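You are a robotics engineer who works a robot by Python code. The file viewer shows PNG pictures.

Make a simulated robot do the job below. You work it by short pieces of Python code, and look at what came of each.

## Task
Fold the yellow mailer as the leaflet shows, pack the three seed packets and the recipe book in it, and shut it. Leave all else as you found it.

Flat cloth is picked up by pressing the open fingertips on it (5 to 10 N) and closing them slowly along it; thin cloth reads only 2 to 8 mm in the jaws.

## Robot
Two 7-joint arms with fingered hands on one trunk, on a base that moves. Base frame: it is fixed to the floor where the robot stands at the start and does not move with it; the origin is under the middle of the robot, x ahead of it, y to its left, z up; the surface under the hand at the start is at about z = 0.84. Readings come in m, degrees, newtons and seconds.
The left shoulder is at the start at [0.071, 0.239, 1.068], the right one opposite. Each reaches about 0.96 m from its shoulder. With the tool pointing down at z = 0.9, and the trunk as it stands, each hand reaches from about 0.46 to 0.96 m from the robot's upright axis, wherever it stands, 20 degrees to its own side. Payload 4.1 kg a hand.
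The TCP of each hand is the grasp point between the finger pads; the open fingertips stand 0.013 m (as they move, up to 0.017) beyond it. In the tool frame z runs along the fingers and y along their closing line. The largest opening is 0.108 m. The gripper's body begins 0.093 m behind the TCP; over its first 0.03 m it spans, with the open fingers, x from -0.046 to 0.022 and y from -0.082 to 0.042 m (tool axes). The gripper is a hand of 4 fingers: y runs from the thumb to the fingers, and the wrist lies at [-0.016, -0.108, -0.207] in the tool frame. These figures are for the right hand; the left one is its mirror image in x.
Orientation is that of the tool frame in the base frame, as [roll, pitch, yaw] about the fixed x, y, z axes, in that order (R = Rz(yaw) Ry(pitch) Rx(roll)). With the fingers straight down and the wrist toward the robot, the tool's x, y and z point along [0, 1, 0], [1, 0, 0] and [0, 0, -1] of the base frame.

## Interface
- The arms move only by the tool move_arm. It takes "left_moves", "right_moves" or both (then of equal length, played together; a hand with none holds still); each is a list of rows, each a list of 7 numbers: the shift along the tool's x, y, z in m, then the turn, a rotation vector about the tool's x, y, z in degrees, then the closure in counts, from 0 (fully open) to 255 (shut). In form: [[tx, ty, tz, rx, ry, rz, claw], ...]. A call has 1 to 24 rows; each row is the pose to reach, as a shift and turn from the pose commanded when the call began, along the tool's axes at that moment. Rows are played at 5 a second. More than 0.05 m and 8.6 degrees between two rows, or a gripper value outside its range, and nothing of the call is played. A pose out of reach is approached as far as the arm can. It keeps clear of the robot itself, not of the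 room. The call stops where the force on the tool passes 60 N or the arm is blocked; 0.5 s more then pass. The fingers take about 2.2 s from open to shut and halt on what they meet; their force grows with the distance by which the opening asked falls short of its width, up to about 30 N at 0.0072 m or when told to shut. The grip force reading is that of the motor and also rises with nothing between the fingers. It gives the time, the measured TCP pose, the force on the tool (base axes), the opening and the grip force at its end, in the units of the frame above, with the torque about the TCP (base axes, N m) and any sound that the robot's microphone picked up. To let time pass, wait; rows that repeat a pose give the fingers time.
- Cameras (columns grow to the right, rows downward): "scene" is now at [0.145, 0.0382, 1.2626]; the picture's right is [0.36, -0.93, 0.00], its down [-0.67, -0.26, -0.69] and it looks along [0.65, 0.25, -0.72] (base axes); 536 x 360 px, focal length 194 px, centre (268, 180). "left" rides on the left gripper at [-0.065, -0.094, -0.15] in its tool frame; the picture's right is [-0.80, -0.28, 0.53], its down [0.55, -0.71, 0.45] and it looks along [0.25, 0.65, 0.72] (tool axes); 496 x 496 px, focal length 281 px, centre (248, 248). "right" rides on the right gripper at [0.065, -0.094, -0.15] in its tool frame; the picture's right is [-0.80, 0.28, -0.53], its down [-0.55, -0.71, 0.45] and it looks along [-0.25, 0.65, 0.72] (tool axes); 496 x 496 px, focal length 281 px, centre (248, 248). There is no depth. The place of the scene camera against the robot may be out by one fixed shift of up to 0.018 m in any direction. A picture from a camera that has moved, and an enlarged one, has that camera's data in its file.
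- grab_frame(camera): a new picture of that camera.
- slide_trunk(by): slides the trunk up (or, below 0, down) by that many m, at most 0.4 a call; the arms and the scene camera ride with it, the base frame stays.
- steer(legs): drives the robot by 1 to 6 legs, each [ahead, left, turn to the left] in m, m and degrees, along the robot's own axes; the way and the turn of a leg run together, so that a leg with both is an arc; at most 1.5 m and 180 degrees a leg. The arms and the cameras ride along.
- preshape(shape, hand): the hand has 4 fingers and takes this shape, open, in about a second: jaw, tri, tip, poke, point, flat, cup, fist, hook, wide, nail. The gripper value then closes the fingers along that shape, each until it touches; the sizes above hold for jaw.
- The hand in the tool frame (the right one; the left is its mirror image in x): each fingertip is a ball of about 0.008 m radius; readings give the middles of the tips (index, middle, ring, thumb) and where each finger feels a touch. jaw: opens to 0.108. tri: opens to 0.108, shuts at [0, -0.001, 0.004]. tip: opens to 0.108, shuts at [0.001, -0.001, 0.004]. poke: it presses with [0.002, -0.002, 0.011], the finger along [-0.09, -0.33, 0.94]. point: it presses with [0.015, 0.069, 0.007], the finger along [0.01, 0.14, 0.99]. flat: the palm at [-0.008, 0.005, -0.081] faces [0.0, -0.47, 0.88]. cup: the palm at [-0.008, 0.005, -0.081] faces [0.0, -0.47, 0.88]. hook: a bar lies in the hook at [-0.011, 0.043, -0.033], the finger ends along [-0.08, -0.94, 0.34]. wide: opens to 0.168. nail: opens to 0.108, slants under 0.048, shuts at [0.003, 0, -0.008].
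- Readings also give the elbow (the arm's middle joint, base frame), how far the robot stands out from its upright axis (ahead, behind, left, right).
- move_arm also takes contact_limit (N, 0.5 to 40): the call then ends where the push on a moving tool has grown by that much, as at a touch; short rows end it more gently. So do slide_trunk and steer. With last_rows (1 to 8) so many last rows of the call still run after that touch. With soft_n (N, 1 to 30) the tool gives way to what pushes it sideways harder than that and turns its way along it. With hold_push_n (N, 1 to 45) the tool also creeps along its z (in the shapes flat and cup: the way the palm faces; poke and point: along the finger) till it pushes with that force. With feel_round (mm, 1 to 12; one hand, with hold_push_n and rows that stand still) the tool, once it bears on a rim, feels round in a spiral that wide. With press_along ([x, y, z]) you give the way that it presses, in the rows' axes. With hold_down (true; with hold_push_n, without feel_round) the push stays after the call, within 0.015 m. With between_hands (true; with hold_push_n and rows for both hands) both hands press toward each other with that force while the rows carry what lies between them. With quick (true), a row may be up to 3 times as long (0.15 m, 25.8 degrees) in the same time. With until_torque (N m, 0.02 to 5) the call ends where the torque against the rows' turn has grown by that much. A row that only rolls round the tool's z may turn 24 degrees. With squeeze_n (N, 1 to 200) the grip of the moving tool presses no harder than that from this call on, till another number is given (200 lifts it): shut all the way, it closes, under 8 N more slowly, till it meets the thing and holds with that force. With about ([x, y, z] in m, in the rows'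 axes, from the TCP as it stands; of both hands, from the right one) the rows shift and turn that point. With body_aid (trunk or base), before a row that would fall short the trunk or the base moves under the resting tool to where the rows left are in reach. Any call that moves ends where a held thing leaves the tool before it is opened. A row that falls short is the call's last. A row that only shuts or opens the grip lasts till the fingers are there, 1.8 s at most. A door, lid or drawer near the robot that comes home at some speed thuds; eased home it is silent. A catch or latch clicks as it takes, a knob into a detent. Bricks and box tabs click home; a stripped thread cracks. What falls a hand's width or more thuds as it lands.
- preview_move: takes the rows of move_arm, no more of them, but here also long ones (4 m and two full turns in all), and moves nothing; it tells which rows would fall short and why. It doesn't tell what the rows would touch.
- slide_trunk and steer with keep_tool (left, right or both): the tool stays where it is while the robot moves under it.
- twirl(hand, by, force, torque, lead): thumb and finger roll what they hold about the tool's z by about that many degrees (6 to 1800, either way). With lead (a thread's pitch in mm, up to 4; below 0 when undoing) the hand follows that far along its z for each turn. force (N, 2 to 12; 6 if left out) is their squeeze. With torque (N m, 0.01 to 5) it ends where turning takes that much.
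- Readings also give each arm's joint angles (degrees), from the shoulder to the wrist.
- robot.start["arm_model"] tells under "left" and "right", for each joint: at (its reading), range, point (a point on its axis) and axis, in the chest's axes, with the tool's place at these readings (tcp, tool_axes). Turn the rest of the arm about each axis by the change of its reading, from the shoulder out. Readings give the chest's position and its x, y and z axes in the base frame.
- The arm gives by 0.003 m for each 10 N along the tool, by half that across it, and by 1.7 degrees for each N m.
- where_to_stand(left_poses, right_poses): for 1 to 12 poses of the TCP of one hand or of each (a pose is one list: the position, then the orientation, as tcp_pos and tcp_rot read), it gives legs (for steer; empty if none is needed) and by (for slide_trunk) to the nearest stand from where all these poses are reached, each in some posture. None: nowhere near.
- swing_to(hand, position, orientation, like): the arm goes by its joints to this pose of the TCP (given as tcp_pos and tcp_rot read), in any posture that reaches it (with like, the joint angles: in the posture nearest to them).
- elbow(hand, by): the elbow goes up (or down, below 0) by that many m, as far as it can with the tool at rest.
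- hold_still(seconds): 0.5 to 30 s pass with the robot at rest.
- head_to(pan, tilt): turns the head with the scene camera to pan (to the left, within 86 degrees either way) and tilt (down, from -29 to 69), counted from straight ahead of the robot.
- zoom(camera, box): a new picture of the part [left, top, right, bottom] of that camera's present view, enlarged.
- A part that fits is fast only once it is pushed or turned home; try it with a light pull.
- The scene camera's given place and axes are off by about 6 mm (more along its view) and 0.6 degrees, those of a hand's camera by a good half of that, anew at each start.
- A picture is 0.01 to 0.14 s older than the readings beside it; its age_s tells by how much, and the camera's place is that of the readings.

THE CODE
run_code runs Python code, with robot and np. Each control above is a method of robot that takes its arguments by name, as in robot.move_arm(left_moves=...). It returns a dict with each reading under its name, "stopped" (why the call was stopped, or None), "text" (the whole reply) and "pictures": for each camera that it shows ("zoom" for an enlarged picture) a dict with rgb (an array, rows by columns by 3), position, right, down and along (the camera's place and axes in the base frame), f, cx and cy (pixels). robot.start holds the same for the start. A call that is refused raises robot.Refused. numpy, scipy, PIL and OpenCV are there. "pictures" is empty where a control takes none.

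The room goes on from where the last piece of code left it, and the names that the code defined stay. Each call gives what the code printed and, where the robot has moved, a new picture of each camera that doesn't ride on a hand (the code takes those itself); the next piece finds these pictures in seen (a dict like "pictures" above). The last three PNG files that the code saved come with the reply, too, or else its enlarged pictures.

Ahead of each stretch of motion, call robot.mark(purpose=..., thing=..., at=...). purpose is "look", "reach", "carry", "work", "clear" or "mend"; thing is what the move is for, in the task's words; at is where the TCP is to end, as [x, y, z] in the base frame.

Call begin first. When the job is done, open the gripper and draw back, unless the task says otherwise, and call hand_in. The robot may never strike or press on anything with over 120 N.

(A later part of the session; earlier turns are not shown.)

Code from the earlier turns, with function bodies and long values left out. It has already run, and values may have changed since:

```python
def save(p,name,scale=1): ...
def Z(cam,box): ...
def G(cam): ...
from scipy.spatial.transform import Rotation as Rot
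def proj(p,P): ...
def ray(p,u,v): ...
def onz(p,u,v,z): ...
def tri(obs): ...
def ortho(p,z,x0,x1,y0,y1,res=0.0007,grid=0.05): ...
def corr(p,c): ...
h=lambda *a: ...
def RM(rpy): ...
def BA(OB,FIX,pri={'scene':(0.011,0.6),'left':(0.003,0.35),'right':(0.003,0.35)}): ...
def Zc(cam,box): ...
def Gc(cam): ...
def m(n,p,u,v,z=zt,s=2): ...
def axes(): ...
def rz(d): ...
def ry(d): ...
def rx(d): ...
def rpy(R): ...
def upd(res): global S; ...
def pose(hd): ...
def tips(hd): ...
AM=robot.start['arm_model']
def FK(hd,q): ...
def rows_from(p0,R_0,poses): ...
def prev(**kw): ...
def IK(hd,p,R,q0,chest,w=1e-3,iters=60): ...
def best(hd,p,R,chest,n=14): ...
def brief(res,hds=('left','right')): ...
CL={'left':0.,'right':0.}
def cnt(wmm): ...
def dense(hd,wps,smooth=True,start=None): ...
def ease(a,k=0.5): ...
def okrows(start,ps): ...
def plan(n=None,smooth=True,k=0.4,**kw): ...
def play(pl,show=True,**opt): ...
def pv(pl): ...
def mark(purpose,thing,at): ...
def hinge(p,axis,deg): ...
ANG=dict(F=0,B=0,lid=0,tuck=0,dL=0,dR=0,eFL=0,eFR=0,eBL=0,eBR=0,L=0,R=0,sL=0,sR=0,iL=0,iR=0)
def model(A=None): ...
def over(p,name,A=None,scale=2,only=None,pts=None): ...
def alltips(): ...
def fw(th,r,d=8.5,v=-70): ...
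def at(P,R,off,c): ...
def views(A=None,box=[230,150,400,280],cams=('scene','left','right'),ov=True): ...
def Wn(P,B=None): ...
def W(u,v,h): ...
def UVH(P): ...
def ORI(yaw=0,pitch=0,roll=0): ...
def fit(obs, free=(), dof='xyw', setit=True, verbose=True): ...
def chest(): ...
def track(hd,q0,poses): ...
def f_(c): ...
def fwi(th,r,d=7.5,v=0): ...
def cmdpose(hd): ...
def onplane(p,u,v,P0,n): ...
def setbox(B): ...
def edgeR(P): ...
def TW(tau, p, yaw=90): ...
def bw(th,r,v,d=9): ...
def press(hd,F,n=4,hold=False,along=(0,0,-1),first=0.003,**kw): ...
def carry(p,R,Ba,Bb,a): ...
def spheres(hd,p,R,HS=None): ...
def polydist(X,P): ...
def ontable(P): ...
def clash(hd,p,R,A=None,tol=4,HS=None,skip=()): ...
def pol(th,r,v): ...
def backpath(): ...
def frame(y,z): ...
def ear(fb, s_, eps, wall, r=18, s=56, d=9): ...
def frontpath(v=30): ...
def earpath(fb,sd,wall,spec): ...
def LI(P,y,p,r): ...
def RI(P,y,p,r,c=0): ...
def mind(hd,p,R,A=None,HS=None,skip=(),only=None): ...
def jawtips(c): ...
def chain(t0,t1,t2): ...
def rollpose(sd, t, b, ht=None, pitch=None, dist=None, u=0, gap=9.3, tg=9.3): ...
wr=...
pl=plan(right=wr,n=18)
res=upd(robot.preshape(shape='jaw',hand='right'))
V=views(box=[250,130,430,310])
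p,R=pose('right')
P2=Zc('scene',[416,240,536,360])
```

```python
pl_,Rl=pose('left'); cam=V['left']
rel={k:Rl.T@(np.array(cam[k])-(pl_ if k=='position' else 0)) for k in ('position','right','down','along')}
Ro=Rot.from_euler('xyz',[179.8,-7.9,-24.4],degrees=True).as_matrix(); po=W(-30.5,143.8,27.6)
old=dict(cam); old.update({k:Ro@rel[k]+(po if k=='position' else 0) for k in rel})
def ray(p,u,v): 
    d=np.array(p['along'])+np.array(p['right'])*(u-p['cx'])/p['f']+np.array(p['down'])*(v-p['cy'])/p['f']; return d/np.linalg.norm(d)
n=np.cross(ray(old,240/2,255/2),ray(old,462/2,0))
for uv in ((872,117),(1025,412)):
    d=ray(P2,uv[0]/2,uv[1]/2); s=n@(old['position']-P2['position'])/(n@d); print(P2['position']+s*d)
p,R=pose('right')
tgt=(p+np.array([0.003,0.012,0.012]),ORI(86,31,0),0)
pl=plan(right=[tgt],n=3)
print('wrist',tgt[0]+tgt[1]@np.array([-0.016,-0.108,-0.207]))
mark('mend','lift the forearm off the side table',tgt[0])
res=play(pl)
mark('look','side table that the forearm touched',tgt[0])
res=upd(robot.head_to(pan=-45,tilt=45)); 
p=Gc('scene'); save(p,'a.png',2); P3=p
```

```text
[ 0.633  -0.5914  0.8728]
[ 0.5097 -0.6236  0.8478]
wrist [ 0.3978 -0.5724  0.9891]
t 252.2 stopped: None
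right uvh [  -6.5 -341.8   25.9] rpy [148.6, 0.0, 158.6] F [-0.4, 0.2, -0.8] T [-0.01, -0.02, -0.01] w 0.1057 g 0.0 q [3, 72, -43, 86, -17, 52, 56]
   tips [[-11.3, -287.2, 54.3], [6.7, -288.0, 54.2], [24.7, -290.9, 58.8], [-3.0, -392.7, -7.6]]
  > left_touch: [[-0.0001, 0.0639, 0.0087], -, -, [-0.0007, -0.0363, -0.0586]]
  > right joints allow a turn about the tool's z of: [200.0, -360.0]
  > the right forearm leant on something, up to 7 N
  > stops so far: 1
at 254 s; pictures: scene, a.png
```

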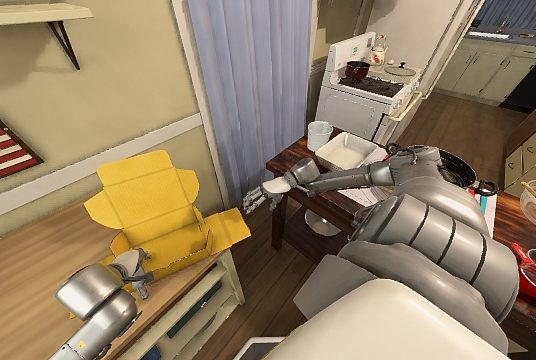

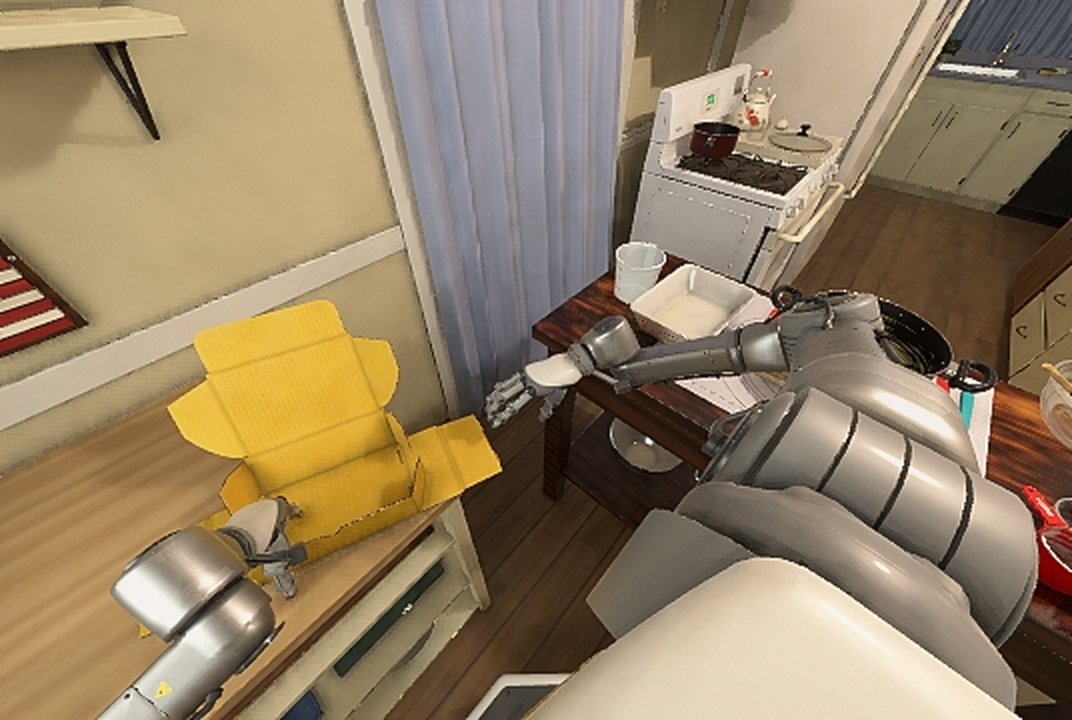

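```python
P4=Zc('scene',[235,115,385,235]); save(P4,'a.png',2)
print(P4['position'],P2['position'])
```

```text
[ 0.1087 -0.0786  1.4849] [0.1439 0.0188 1.4838]
at 256 s; pictures: a.png
```

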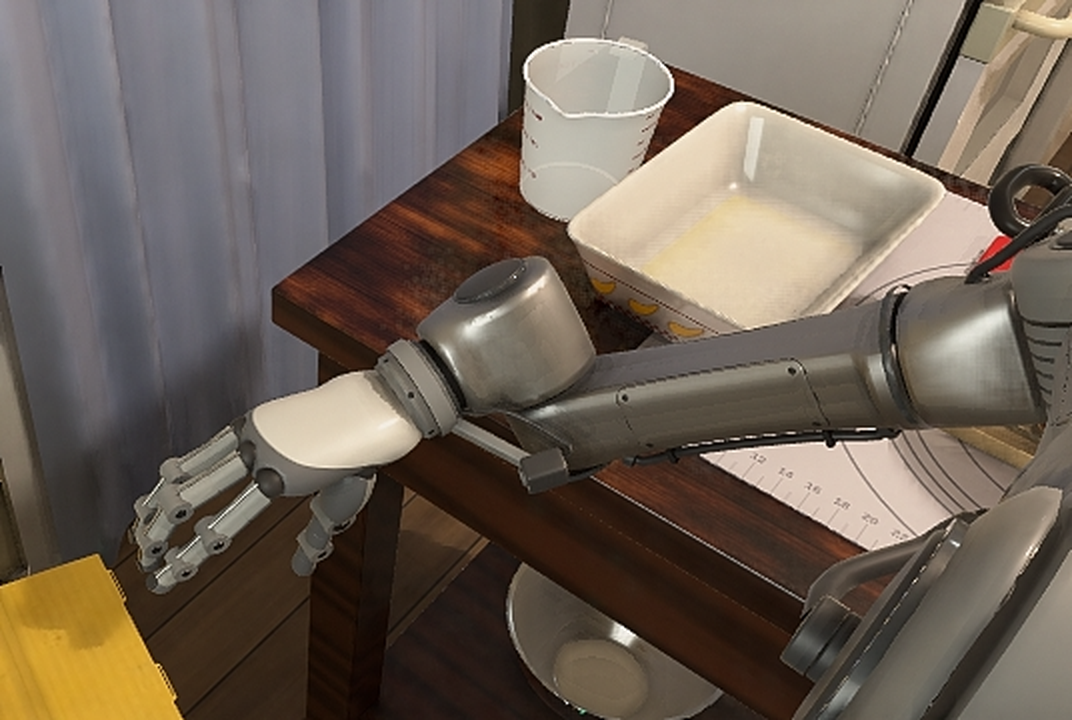

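```python
def tri2(obs):
    A=np.zeros((3,3)); b=np.zeros(3)
    for p,u,v in obs:
        d=ray(p,u/2,v/2); M=np.eye(3)-np.outer(d,d); A+=M; b+=M@np.array(p['position'])
    return np.linalg.solve(A,b)
print(tri2([(P4,273,289),(P2,872,117)]))
for z in (0.85,0.87): print([np.round(onz(P4,u/2,v/2,z),3) for u,v in ((273,289),(596,476),(800,597),(520,113))])
print(AM['right'])
```

```text
[ 0.6629 -0.6342  0.8246]
[array([ 0.633, -0.608,  0.85 ]), array([ 0.325, -0.625,  0.85 ]), array([ 0.172, -0.631,  0.85 ]), array([ 0.648, -0.975,  0.85 ])]
[array([ 0.617, -0.592,  0.87 ]), array([ 0.318, -0.608,  0.87 ]), array([ 0.17 , -0.614,  0.87 ]), array([ 0.631, -0.947,  0.87 ])]
{'at': [104.84, 27.09, -63.86, 80.63, -111.01, 93.77, -106.85], 'range': [[-66.0, 170.0], [-23.0, 147.0], [-147.0, 147.0], [2.0, 144.0], [-164.0, 164.0], [-115.0, 115.0], [-172.0, 172.0]], 'point': [[0.0663, -0.1681, 0.0001], [0.0873, -0.2337, 0.0262], [0.1965, -0.2441, 0.06], [0.4526, -0.2374, 0.1449], [0.5021, -0.1444, 0.1776], [0.4952, 0.0888, 0.1917], [0.5285, 0.089, 0.148]], 'axis': [[-0.001, -0.956, 0.2933], [0.2593, -0.2835, -0.9233], [0.9513, -0.0904, 0.2949], [-0.3063, -0.1661, 0.9373], [0.1901, 0.9542, 0.2312], [-0.7609, 0.292, -0.5794], [0.6065, 0.0029, -0.7951]], 'slides': [False, False, False, False, False, False, False], 'tcp': [0.6046, 0.1058, -0.0146], 'tool_axes': [[0.0, 1.0, 0.0036], [1.0, 0.0, 0.0059], [0.0059, 0.0036, -1.0]]}
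at 256 s; pictures: none, as the robot has not moved
```

```python
def sideclear(p,R):
    w=p+R@np.array([-0.016,-0.108,-0.207]); return round(1000*np.hypot(max(0,w[1]+0.61),max(0,w[2]-0.85)))
def rollpose(sd,t,b,ht=None,pitch=None,dist=None,u=0,gap=9.3,tg=9.3,yaw=90):
    H0,H1,H2,e,n=chain(*t); F=H2+b*e+gap*n
    if ht is not None:
        d0=np.array([np.cos(np.radians(t[0])),np.sin(np.radians(t[0]))]); T=H0+ht*d0+tg*np.array([d0[1],-d0[0]])
        D=F-T; dist=np.linalg.norm(D); pitch=np.degrees(np.arctan2(D[1],-D[0]))-np.degrees(1.5/dist)
    c=float(np.clip((123-dist)/106*255,0,255))
    off=jawtips(c)[0]*np.array([-sd,1,1])
    return at(W(u,sd*(118+F[0]),F[1]),ORI(-yaw*sd,pitch,0),off,c),np.round(F),round(pitch),round(dist)
def JM(P,y,p,c,r=0,sd=-1): return at(P,ORI(y,p,r),jawtips(c)[0]*np.array([-sd,1,1]),c)
ST=[((0,0,0),52,None,28,90,15,64),((25,10,9),50,None,33,84,9.3,76),((50,14,12),50,None,42,84,9.3,86),((72,19,17),51,None,50,84,9.3,90),((91,24,22),52,56,None,None,9.3,90),((91,35,33),52,52,None,None,9.3,90),((90,47,43),52,48,None,None,9.3,90)]
RP=[rollpose(-1,t,b,ht,pt,ds,gap=g,yaw=y)[0] for t,b,ht,pt,ds,g,y in ST]
ent=[JM(W(2,-300,22),70,28,30),JM(W(0,-297,-12),61,27,60)]
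pl=plan(right=ent+RP,n=30)
pv(pl)
print([sideclear(p,R) for p,R,c in pl['right']], sideclear(*pose('right')))
for p,R,c in pl['right']: print(np.round(UVH(p+R@jawtips(c)[0])),np.round(UVH(p+R@jawtips(c)[1])),round(c))
p=Zc('scene',[70,140,280,310]); over(p,'a.png',pts=alltips())
```

```text
rows 30
every row is in reach
right fingertips at the last pose, as now bent (base frame): [[0.534, -0.092, 0.938], [0.551, -0.097, 0.938], [0.569, -0.104, 0.942], [0.517, -0.198, 0.878]]
[143, 143, 143, 142, 141, 141, 136, 137, 145, 161, 163, 170, 184, 193, 197, 203, 207, 215, 224, 234, 247, 253, 263, 273, 283, 293, 302, 310, 318, 325] 142
[   6. -290.   53.] [  -8. -394.   -8.] 4
[   4. -292.   49.] [ -14. -394.  -10.] 9
[   3. -294.   44.] [ -20. -394.  -13.] 14
[   2. -296.   37.] [ -26. -394.  -17.] 19
[   2. -298.   30.] [ -31. -393.  -23.] 25
[   2. -300.   21.] [ -36. -391.  -29.] 31
[   2. -301.    6.] [ -40. -385.  -41.] 43
[   1. -298.   -9.] [ -45. -376.  -53.] 55
[  -2. -286.  -14.] [ -46. -359.  -56.] 66
[  -1. -259.  -16.] [ -42. -330.  -57.] 75
[   0. -248.  -11.] [ -37. -318.  -52.] 82
[   0. -244.   14.] [ -32. -313.  -28.] 86
[  -0. -239.   46.] [ -27. -308.    2.] 91
[   0. -233.   69.] [ -22. -300.   23.] 94
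[   0. -220.   86.] [ -17. -287.   37.] 94
[   0. -205.  101.] [ -13. -269.   48.] 94
[   0. -187.  112.] [ -10. -249.   56.] 94
[   0. -166.  122.] [  -8. -225.   63.] 94
[   0. -142.  129.] [  -6. -198.   66.] 94
[   0. -118.  129.] [  -6. -171.   65.] 95
[  0. -93. 126.] [  -6. -143.   60.] 98
[  0. -81. 123.] [  -6. -129.   57.] 100
[  0. -76. 119.] [  -6. -128.   56.] 99
[ -0. -72. 115.] [  -6. -128.   55.] 99
[ -0. -69. 111.] [  -6. -128.   54.] 99
[ -0. -67. 106.] [  -6. -129.   53.] 100
[  0. -65. 102.] [  -6. -129.   52.] 102
[ -0. -63.  97.] [  -6. -129.   51.] 103
[  0. -62.  93.] [  -6. -129.   51.] 105
[  0. -61.  89.] [  -6. -129.   50.] 107
at 258 s; pictures: scene, a.png
```

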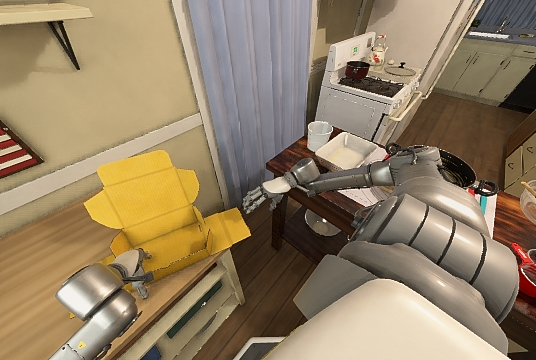

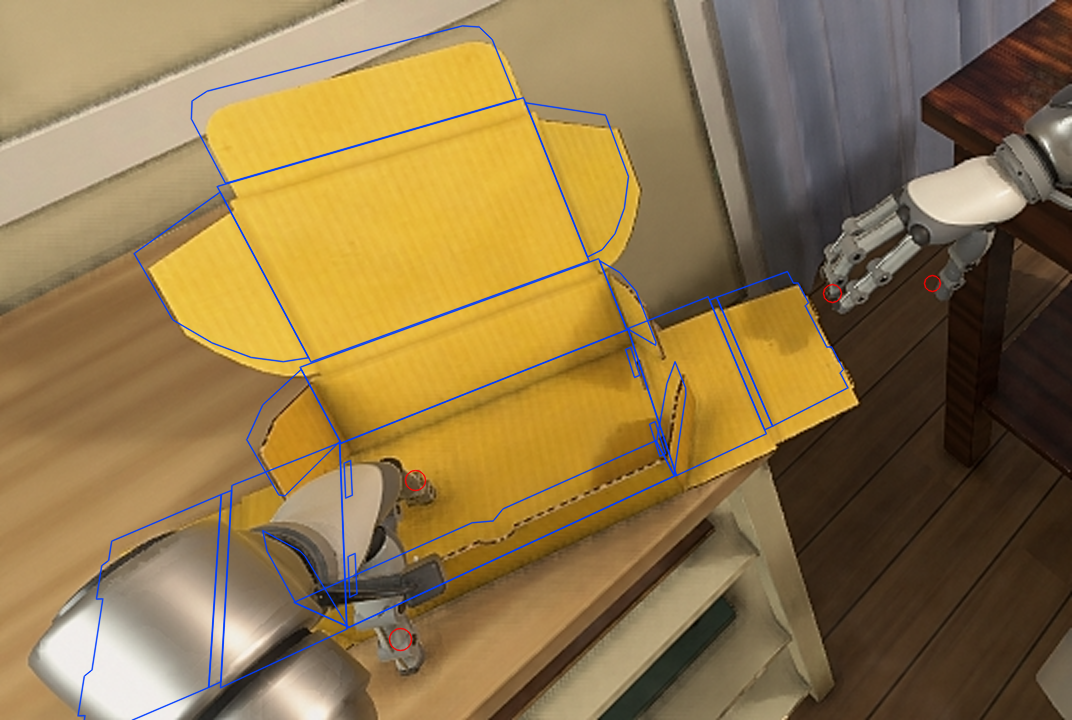

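```python
mark('look','the mailer',pose('right')[0])
res=upd(robot.head_to(pan=21.3,tilt=45.8))
mark('work','hold the mailer floor down',pose('left')[0])
res=press('left',16,n=5,hold=True,first=0.003)
pl=plan(right=ent+RP[:1],n=9)
mark('reach','right side wall of the mailer',pl['right'][-1][0])
res=play(pl)
if not res['stopped']:
    pl=plan(right=RP[1:5],n=15)
    mark('work','fold the right side wall up',pl['right'][-1][0])
    res=play(pl)
V=views({'R':91,'sR':24,'iR':22,'eFR':90,'eBR':90},box=[290,150,440,290])
```

```text
t 261.4 stopped: None
left uvh [-53.1  66.8   9.4] rpy [-178.5, 0.2, 67.4] F [-3.1, 2.7, 17.4] T [-0.36, -0.94, 0.03] w 0.1016 g 0.1 q [35, 31, -68, 115, 14, -76, 61]
   tips [[10.5, 61.1, 5.8], [-55.1, 76.7, 60.3], [-58.0, 94.6, 69.5], [-110.4, 78.8, 8.7]]
  > left_mean force: [-2.97, 1.72, 13.94]
  > left_still pressing with: 16
  > left_touch: [[0.0004, 0.0638, 0.006], -, -, [-0.0008, -0.035, -0.063]]
  > right_mean force: [0.3, 0.02, -0.11]
  > left joints allow a turn about the tool's z of: [240.0, -60.0]
  > stops so far: 1
t 263.8 stopped: None
right uvh [ -26.9 -290.   -34.7] rpy [152.3, 0.1, 135.8] F [-4.6, -12.0, -1.5] T [0.27, -0.1, -0.13] w 0.0687 g 0.1 q [-9, 63, -37, 101, -16, 17, 54]
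   tips [[-17.3, -256.2, -22.4], [-0.5, -261.0, -19.4], [15.8, -265.8, -13.5], [-39.7, -326.8, -58.4]]
  > left_still pressing with: 16
  > left_touch: [[0.0042, 0.0657, 0.0043], -, -, [-0.0016, -0.0341, -0.0629]]
  > right_touch: [[0.0109, 0.0471, -0.0035], [-0.007, 0.0543, -0.0001], -, -]
  > right joints allow a turn about the tool's z of: [170.0, -240.0]
  > stops so far: 1
t 267.4 stopped: None
right uvh [ -12.6 -106.8   93.4] rpy [123.9, 0.0, 163.1] F [-1.6, -1.6, 0.5] T [0.09, -0.02, -0.05] w 0.065 g 0.0 q [13, 52, -46, 94, -13, 44, 54]
   tips [[-22.4, -79.5, 124.8], [-2.5, -81.9, 123.8], [13.2, -84.0, 127.4], [-9.3, -127.1, 57.6]]
  > left_still pressing with: 16
  > left_touch: [[-0.0003, 0.0639, 0.0074], -, -, [-0.0011, -0.034, -0.062]]
  > right_touch: [-, [-0.0143, 0.0385, 0.0126], -, -]
  > right joints allow a turn about the tool's z of: [190.0, -360.0]
  > stops so far: 1
at 269 s; pictures: scene, a.png, b.png, c.png
```

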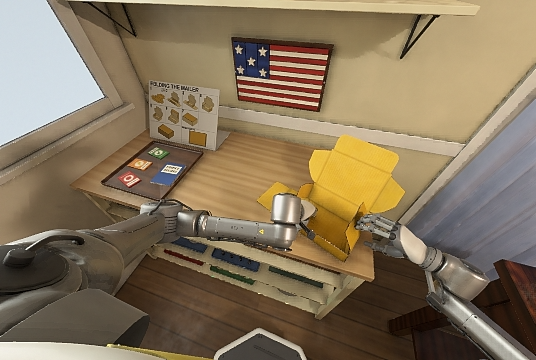

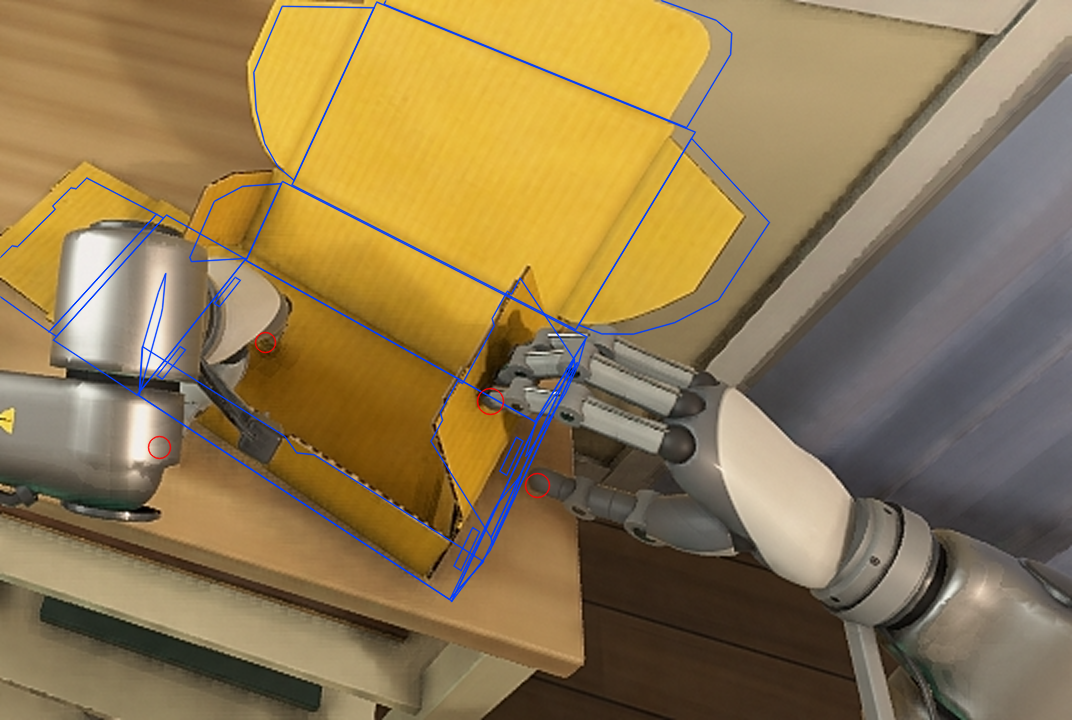

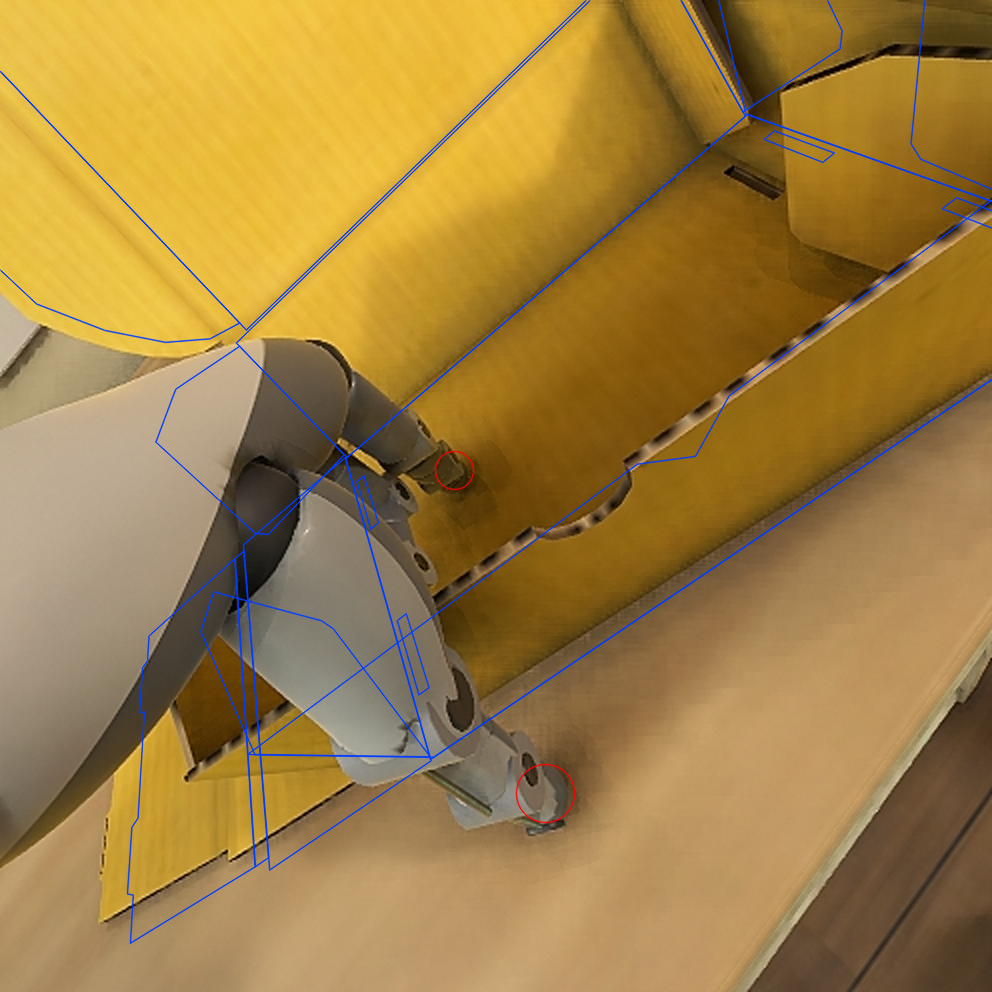

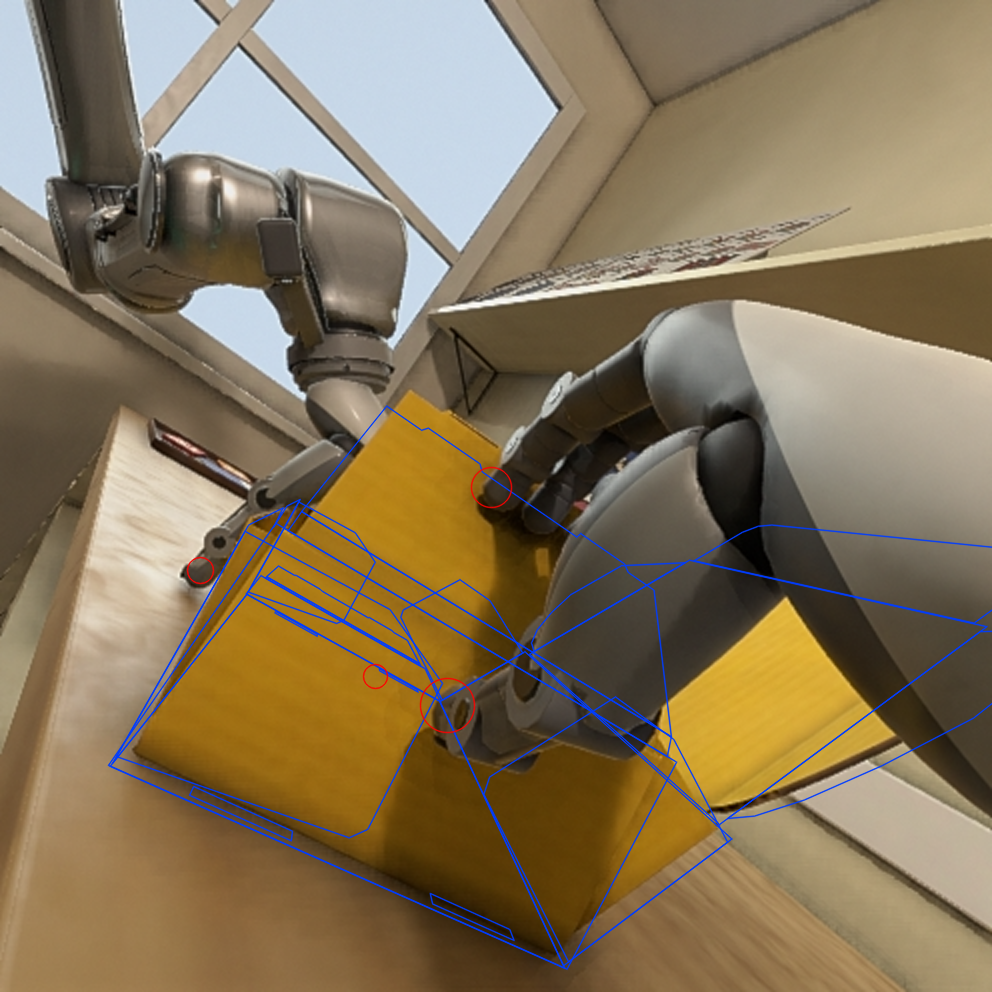

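```python
ANG.update(R=88,sR=20,iR=18,eFR=90,eBR=90,F=84)
obs=[(V['scene'],430,578,'base',0),(V['scene'],86,162,'iL',10),(V['scene'],674,122,'lid',1),(V['scene'],744,215,'dR',5),(V['scene'],272,171,'eBL',5),(V['scene'],528,266,'iR',10),
(V['left'],537,530,'F',4),(V['left'],628,467,'F',2),(V['left'],188,778,'F',5),(V['left'],230,860,'L',1),(V['left'],102,920,'iL',1),(V['left'],724,173,'slotR1',1),
(V['right'],133,748,'base',0),(V['right'],560,950,'base',1),(V['right'],409,391,'iR',1),(V['right'],250,594,'R',1)]
fit(obs,free=('F','B','dR','R','sR','iR'),dof='xyw')
V=views(box=[290,150,440,290])
for hd in ('left','right'): print(np.round(UVH(pose(hd)[0])),np.round(UVH(tips(hd))).tolist())
```

```text
O [ 0.5742 -0.0415  0.8415] rpy [  0.       0.     -19.3251] {'F': np.float64(81.1), 'B': np.float64(60.8), 'dR': np.float64(30.6), 'R': np.float64(86.0), 'sR': np.float64(37.8), 'iR': np.float64(0.0)} res [ 9.  4.  3.  0.  3.  3.  8.  1.  1.  3.  1.  6. 17. 18.  2. 79.]
[-58.  50.   9.] [[7.0, 47.0, 6.0], [-61.0, 59.0, 60.0], [-65.0, 77.0, 69.0], [-115.0, 59.0, 8.0]]
[ -15. -126.   93.] [[-25.0, -99.0, 125.0], [-5.0, -101.0, 124.0], [10.0, -102.0, 127.0], [-11.0, -146.0, 58.0]]
at 273 s; pictures: a.png, b.png, c.png
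```

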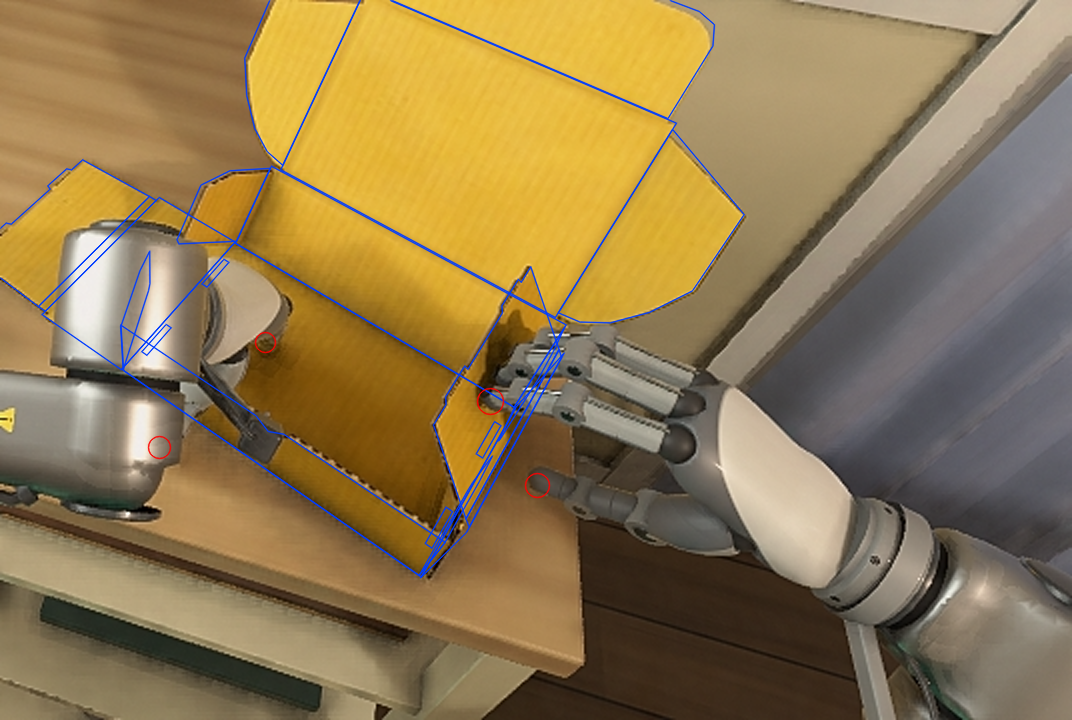

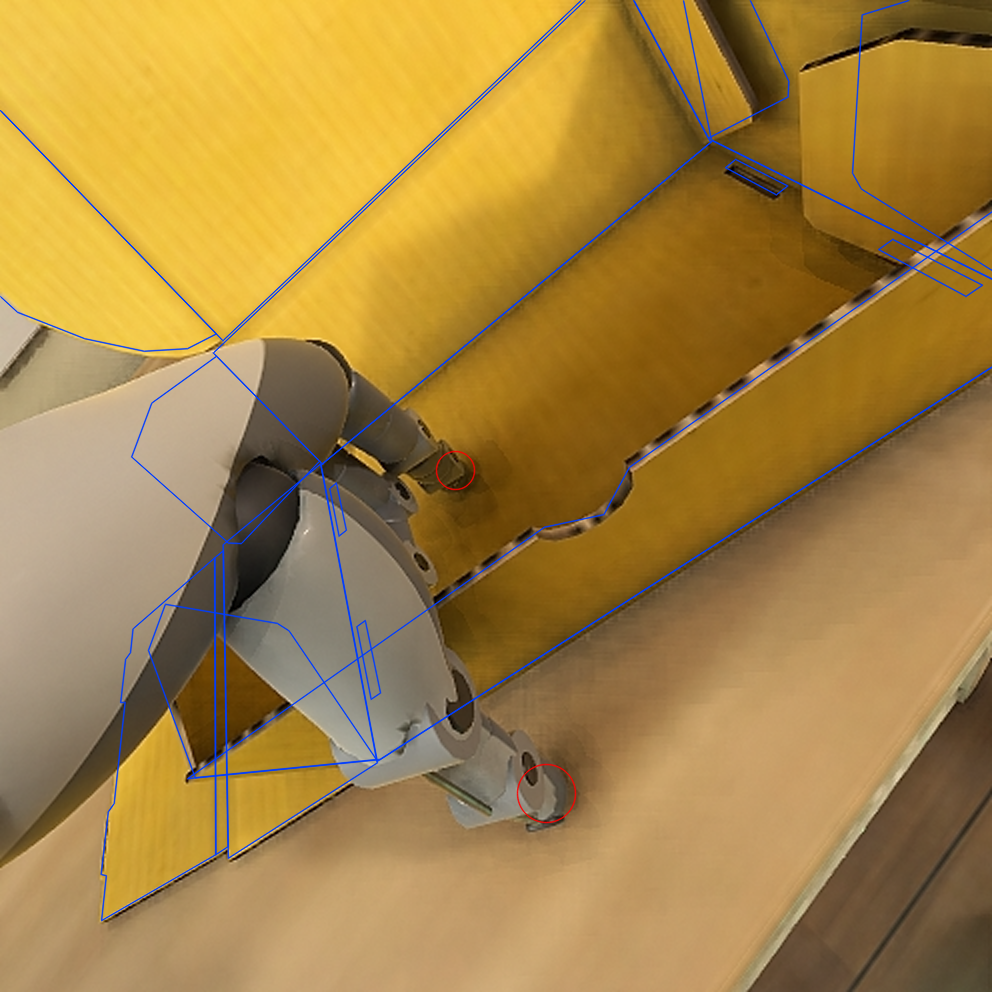

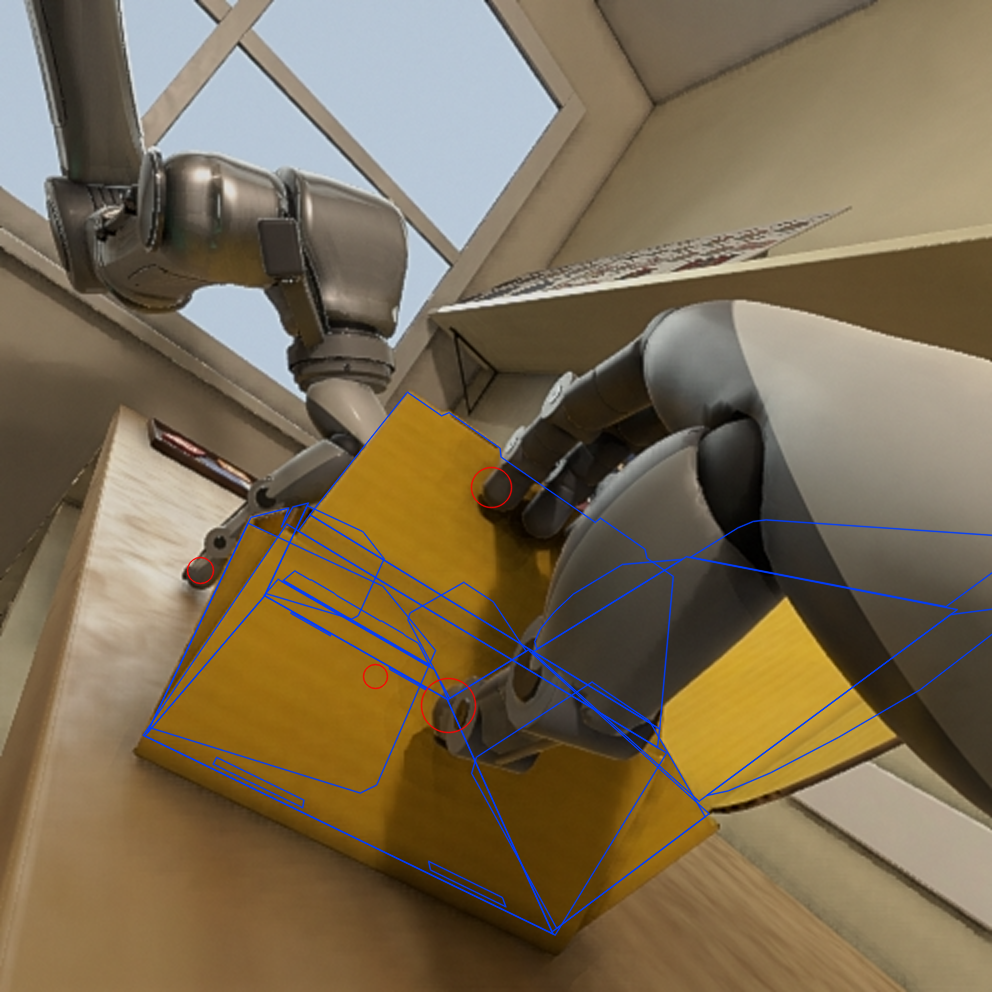

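```python
fit([(V['left'],752,120,'eBR',1),(V['left'],802,70,'eFR',3),(V['left'],905,32,'eFR',4),(V['left'],804,214,'eFR',2)],free=('eFR','eBR'),dof='')
p=Zc('left',[300,0,496,196]); save(p,'a.png',2); over(p,'b.png'); PL1=p
p=Zc('scene',[330,200,390,270]); save(p,'c.png',2)
```

```text
O [ 0.5742 -0.0415  0.8415] rpy [  0.       0.     -19.3251] {'eFR': np.float64(104.2), 'eBR': np.float64(99.7)} res [5. 4. 8. 3.]
at 276 s; pictures: a.png, b.png, c.png
```

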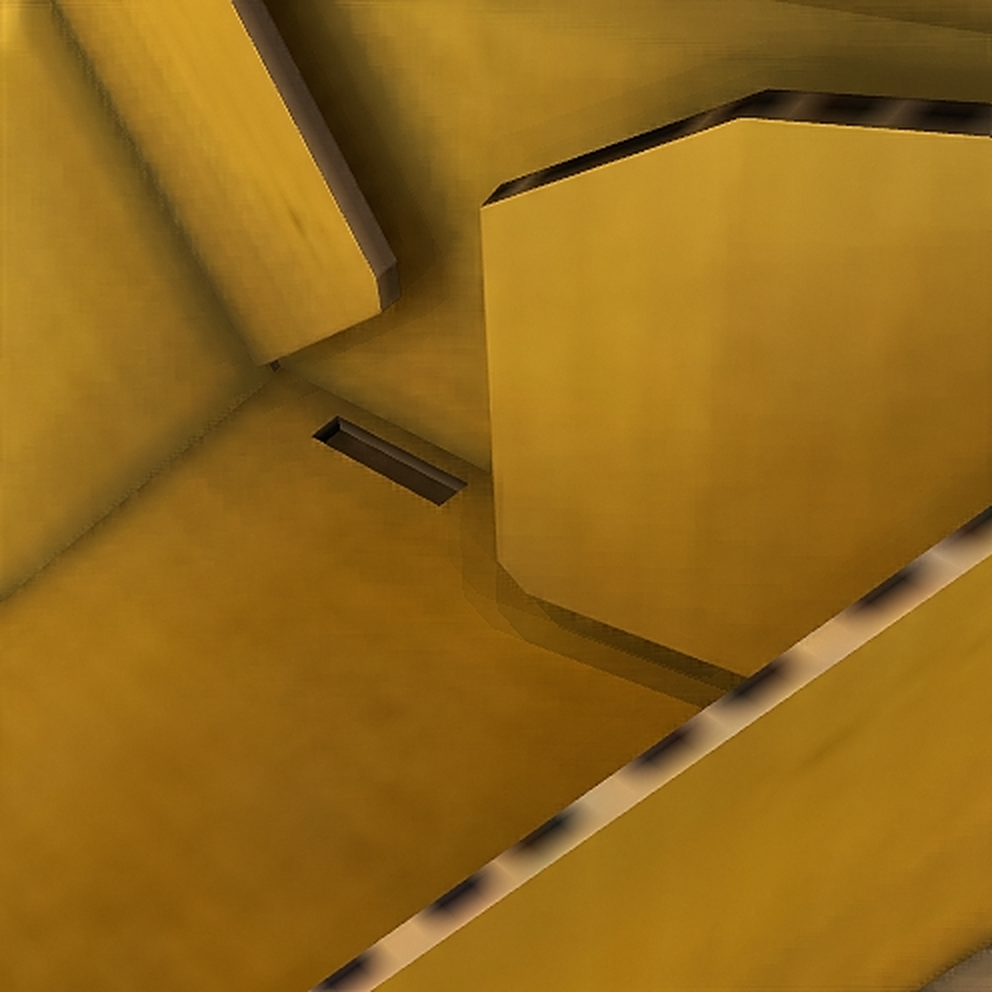

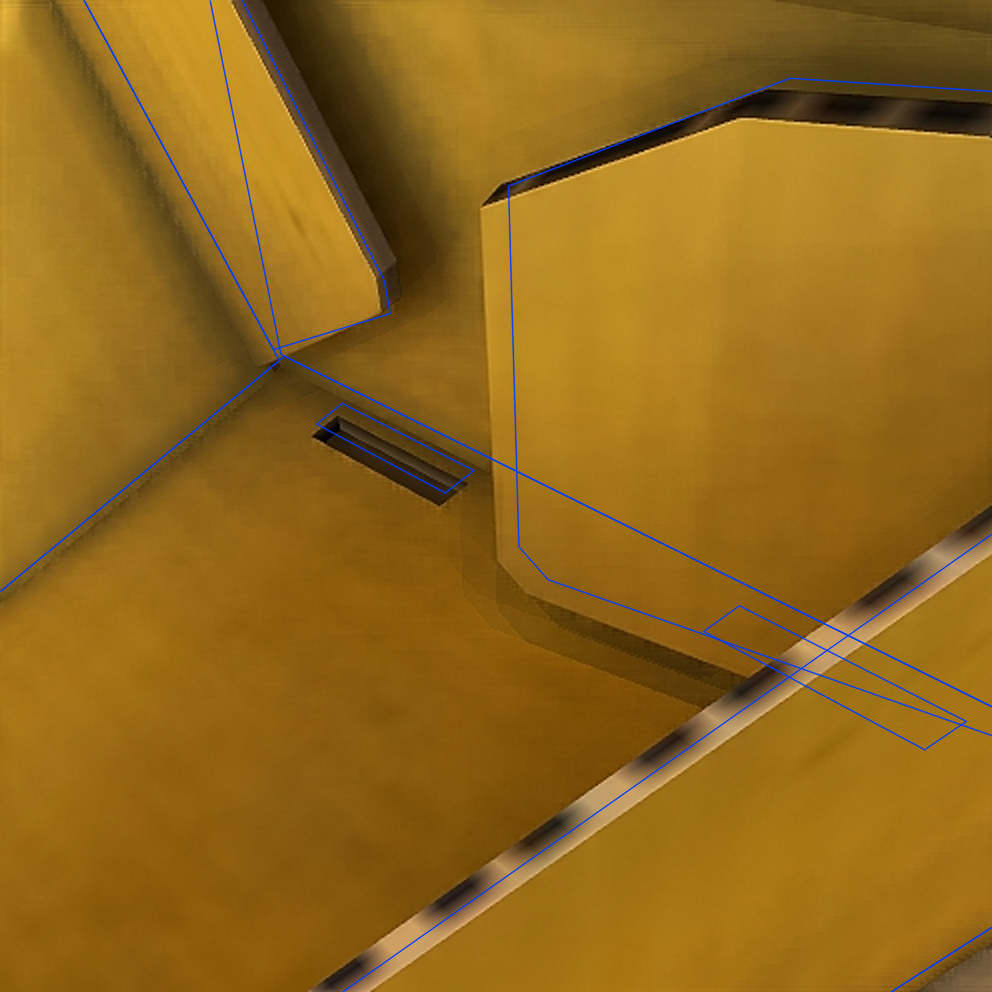

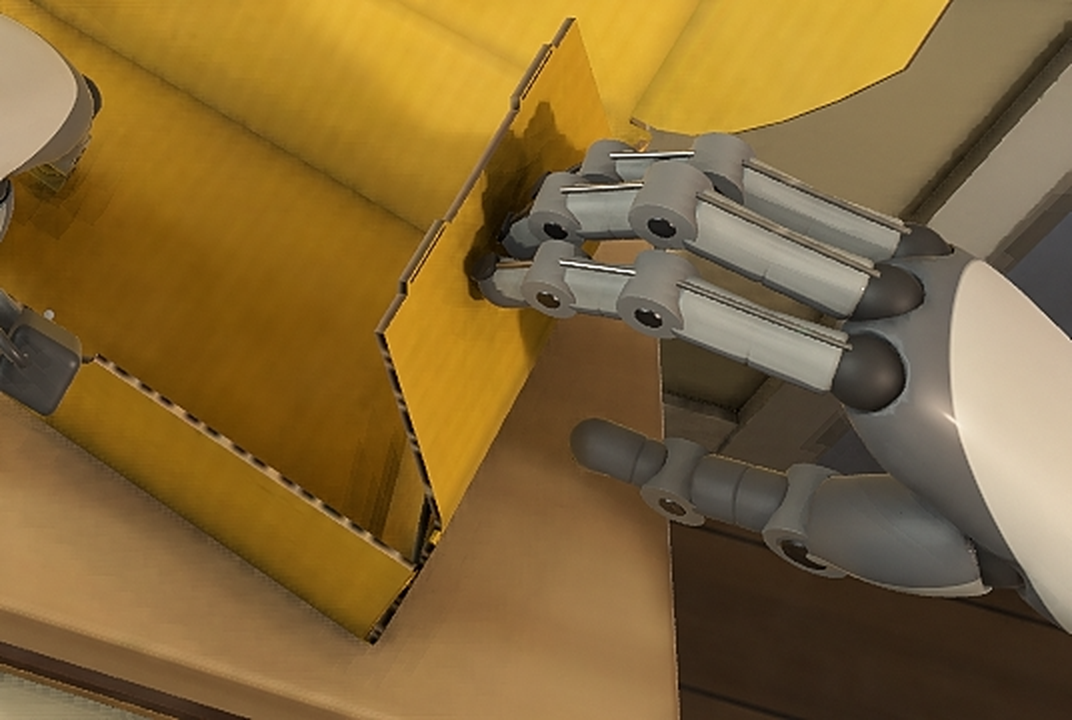

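```python
ST2=[((90,24,22),52,56),((90,35,33),52,52),((90,47,43),52,48),((90,55,51),52,44)]
RP=[rollpose(-1,t,b,ht,u=-3)[0] for t,b,ht in ST2]
pl=plan(right=RP,n=12)
mark('work','roll the right inner wall over the ears',pl['right'][-1][0])
res=play(pl)
V=views({'R':90,'sR':55,'iR':51},box=[290,150,440,290])
```

```text
t 279.1 stopped: None
right uvh [-12.8 -93.5  74.8] rpy [154.9, 0.4, 160.6] F [-0.7, -1.5, 24.5] T [1.11, -0.27, 0.01] w 0.0594 g 5.2 q [42, 64, -77, 104, -28, 14, 82]
   tips [[-21.8, -54.6, 89.1], [-1.9, -51.7, 89.5], [14.1, -61.7, 90.8], [-10.7, -120.0, 60.5]]
  > left_still pressing with: 16
  > left_touch: [[-0.0007, 0.0653, 0.0068], -, -, [-0.0008, -0.0362, -0.062]]
  > right_touch: [[0.0124, 0.0443, 0.012], [-0.0086, 0.0439, 0.0109], -, [-0.002, -0.0235, 0.0059]]
  > right joints allow a turn about the tool's z of: [160.0, -280.0]
  > stops so far: 1
at 281 s; pictures: scene, a.png, b.png, c.png
```

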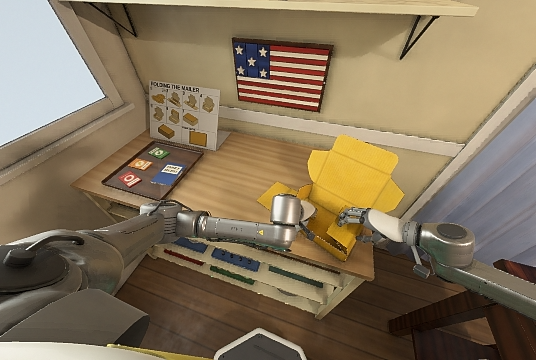

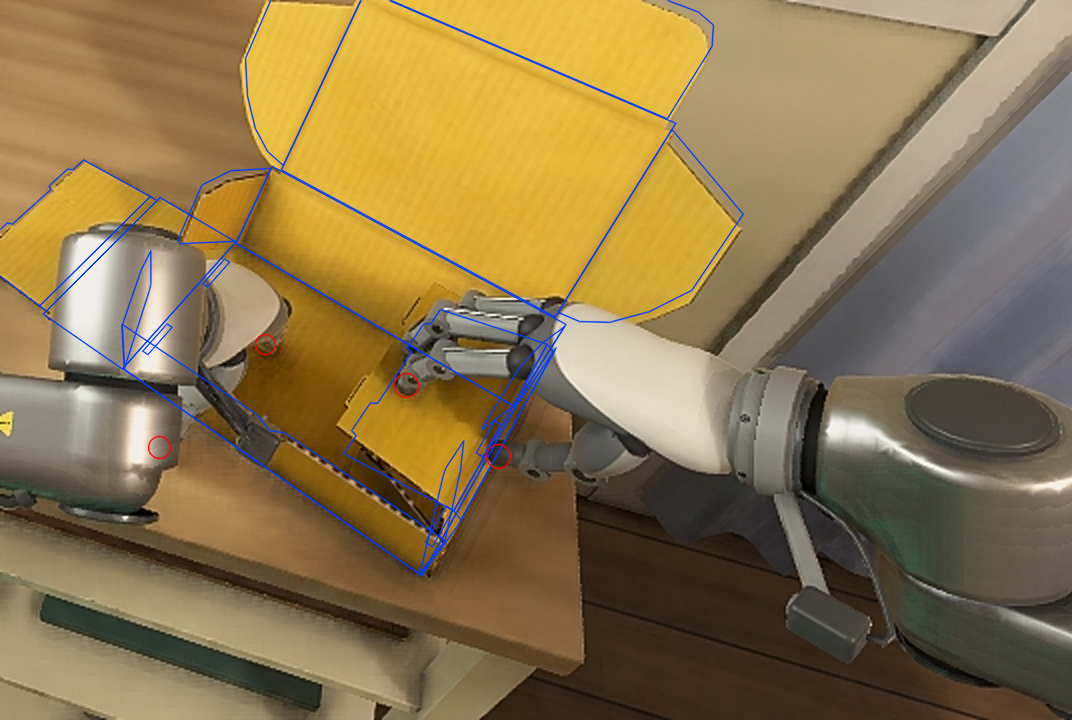

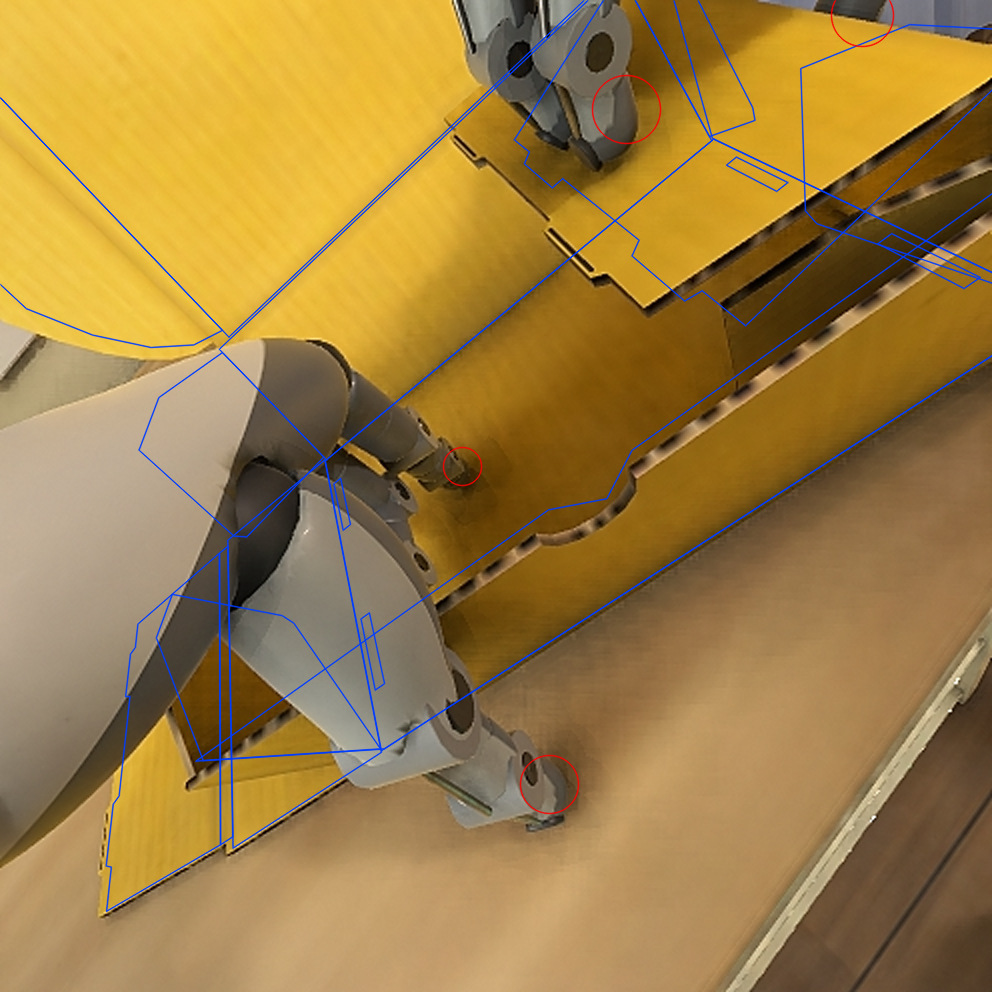

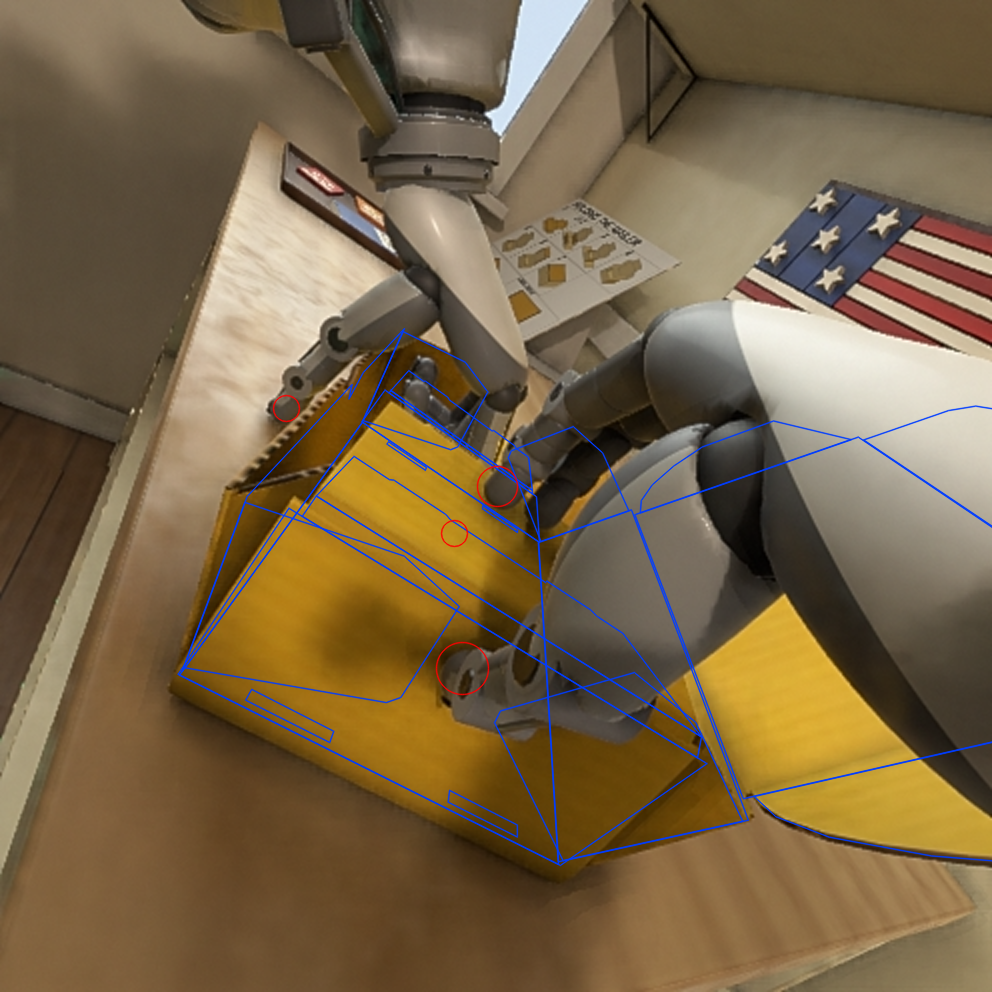

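```python
p=Zc('right',[290,280,430,450]); save(p,'a.png',2); PR1=p
p=Zc('left',[300,40,496,236]); save(p,'b.png',2); PL1=p
p=Zc('scene',[330,195,390,270]); save(p,'c.png',2); PS1=p
```

```text
at 284 s; pictures: a.png, b.png, c.png
```

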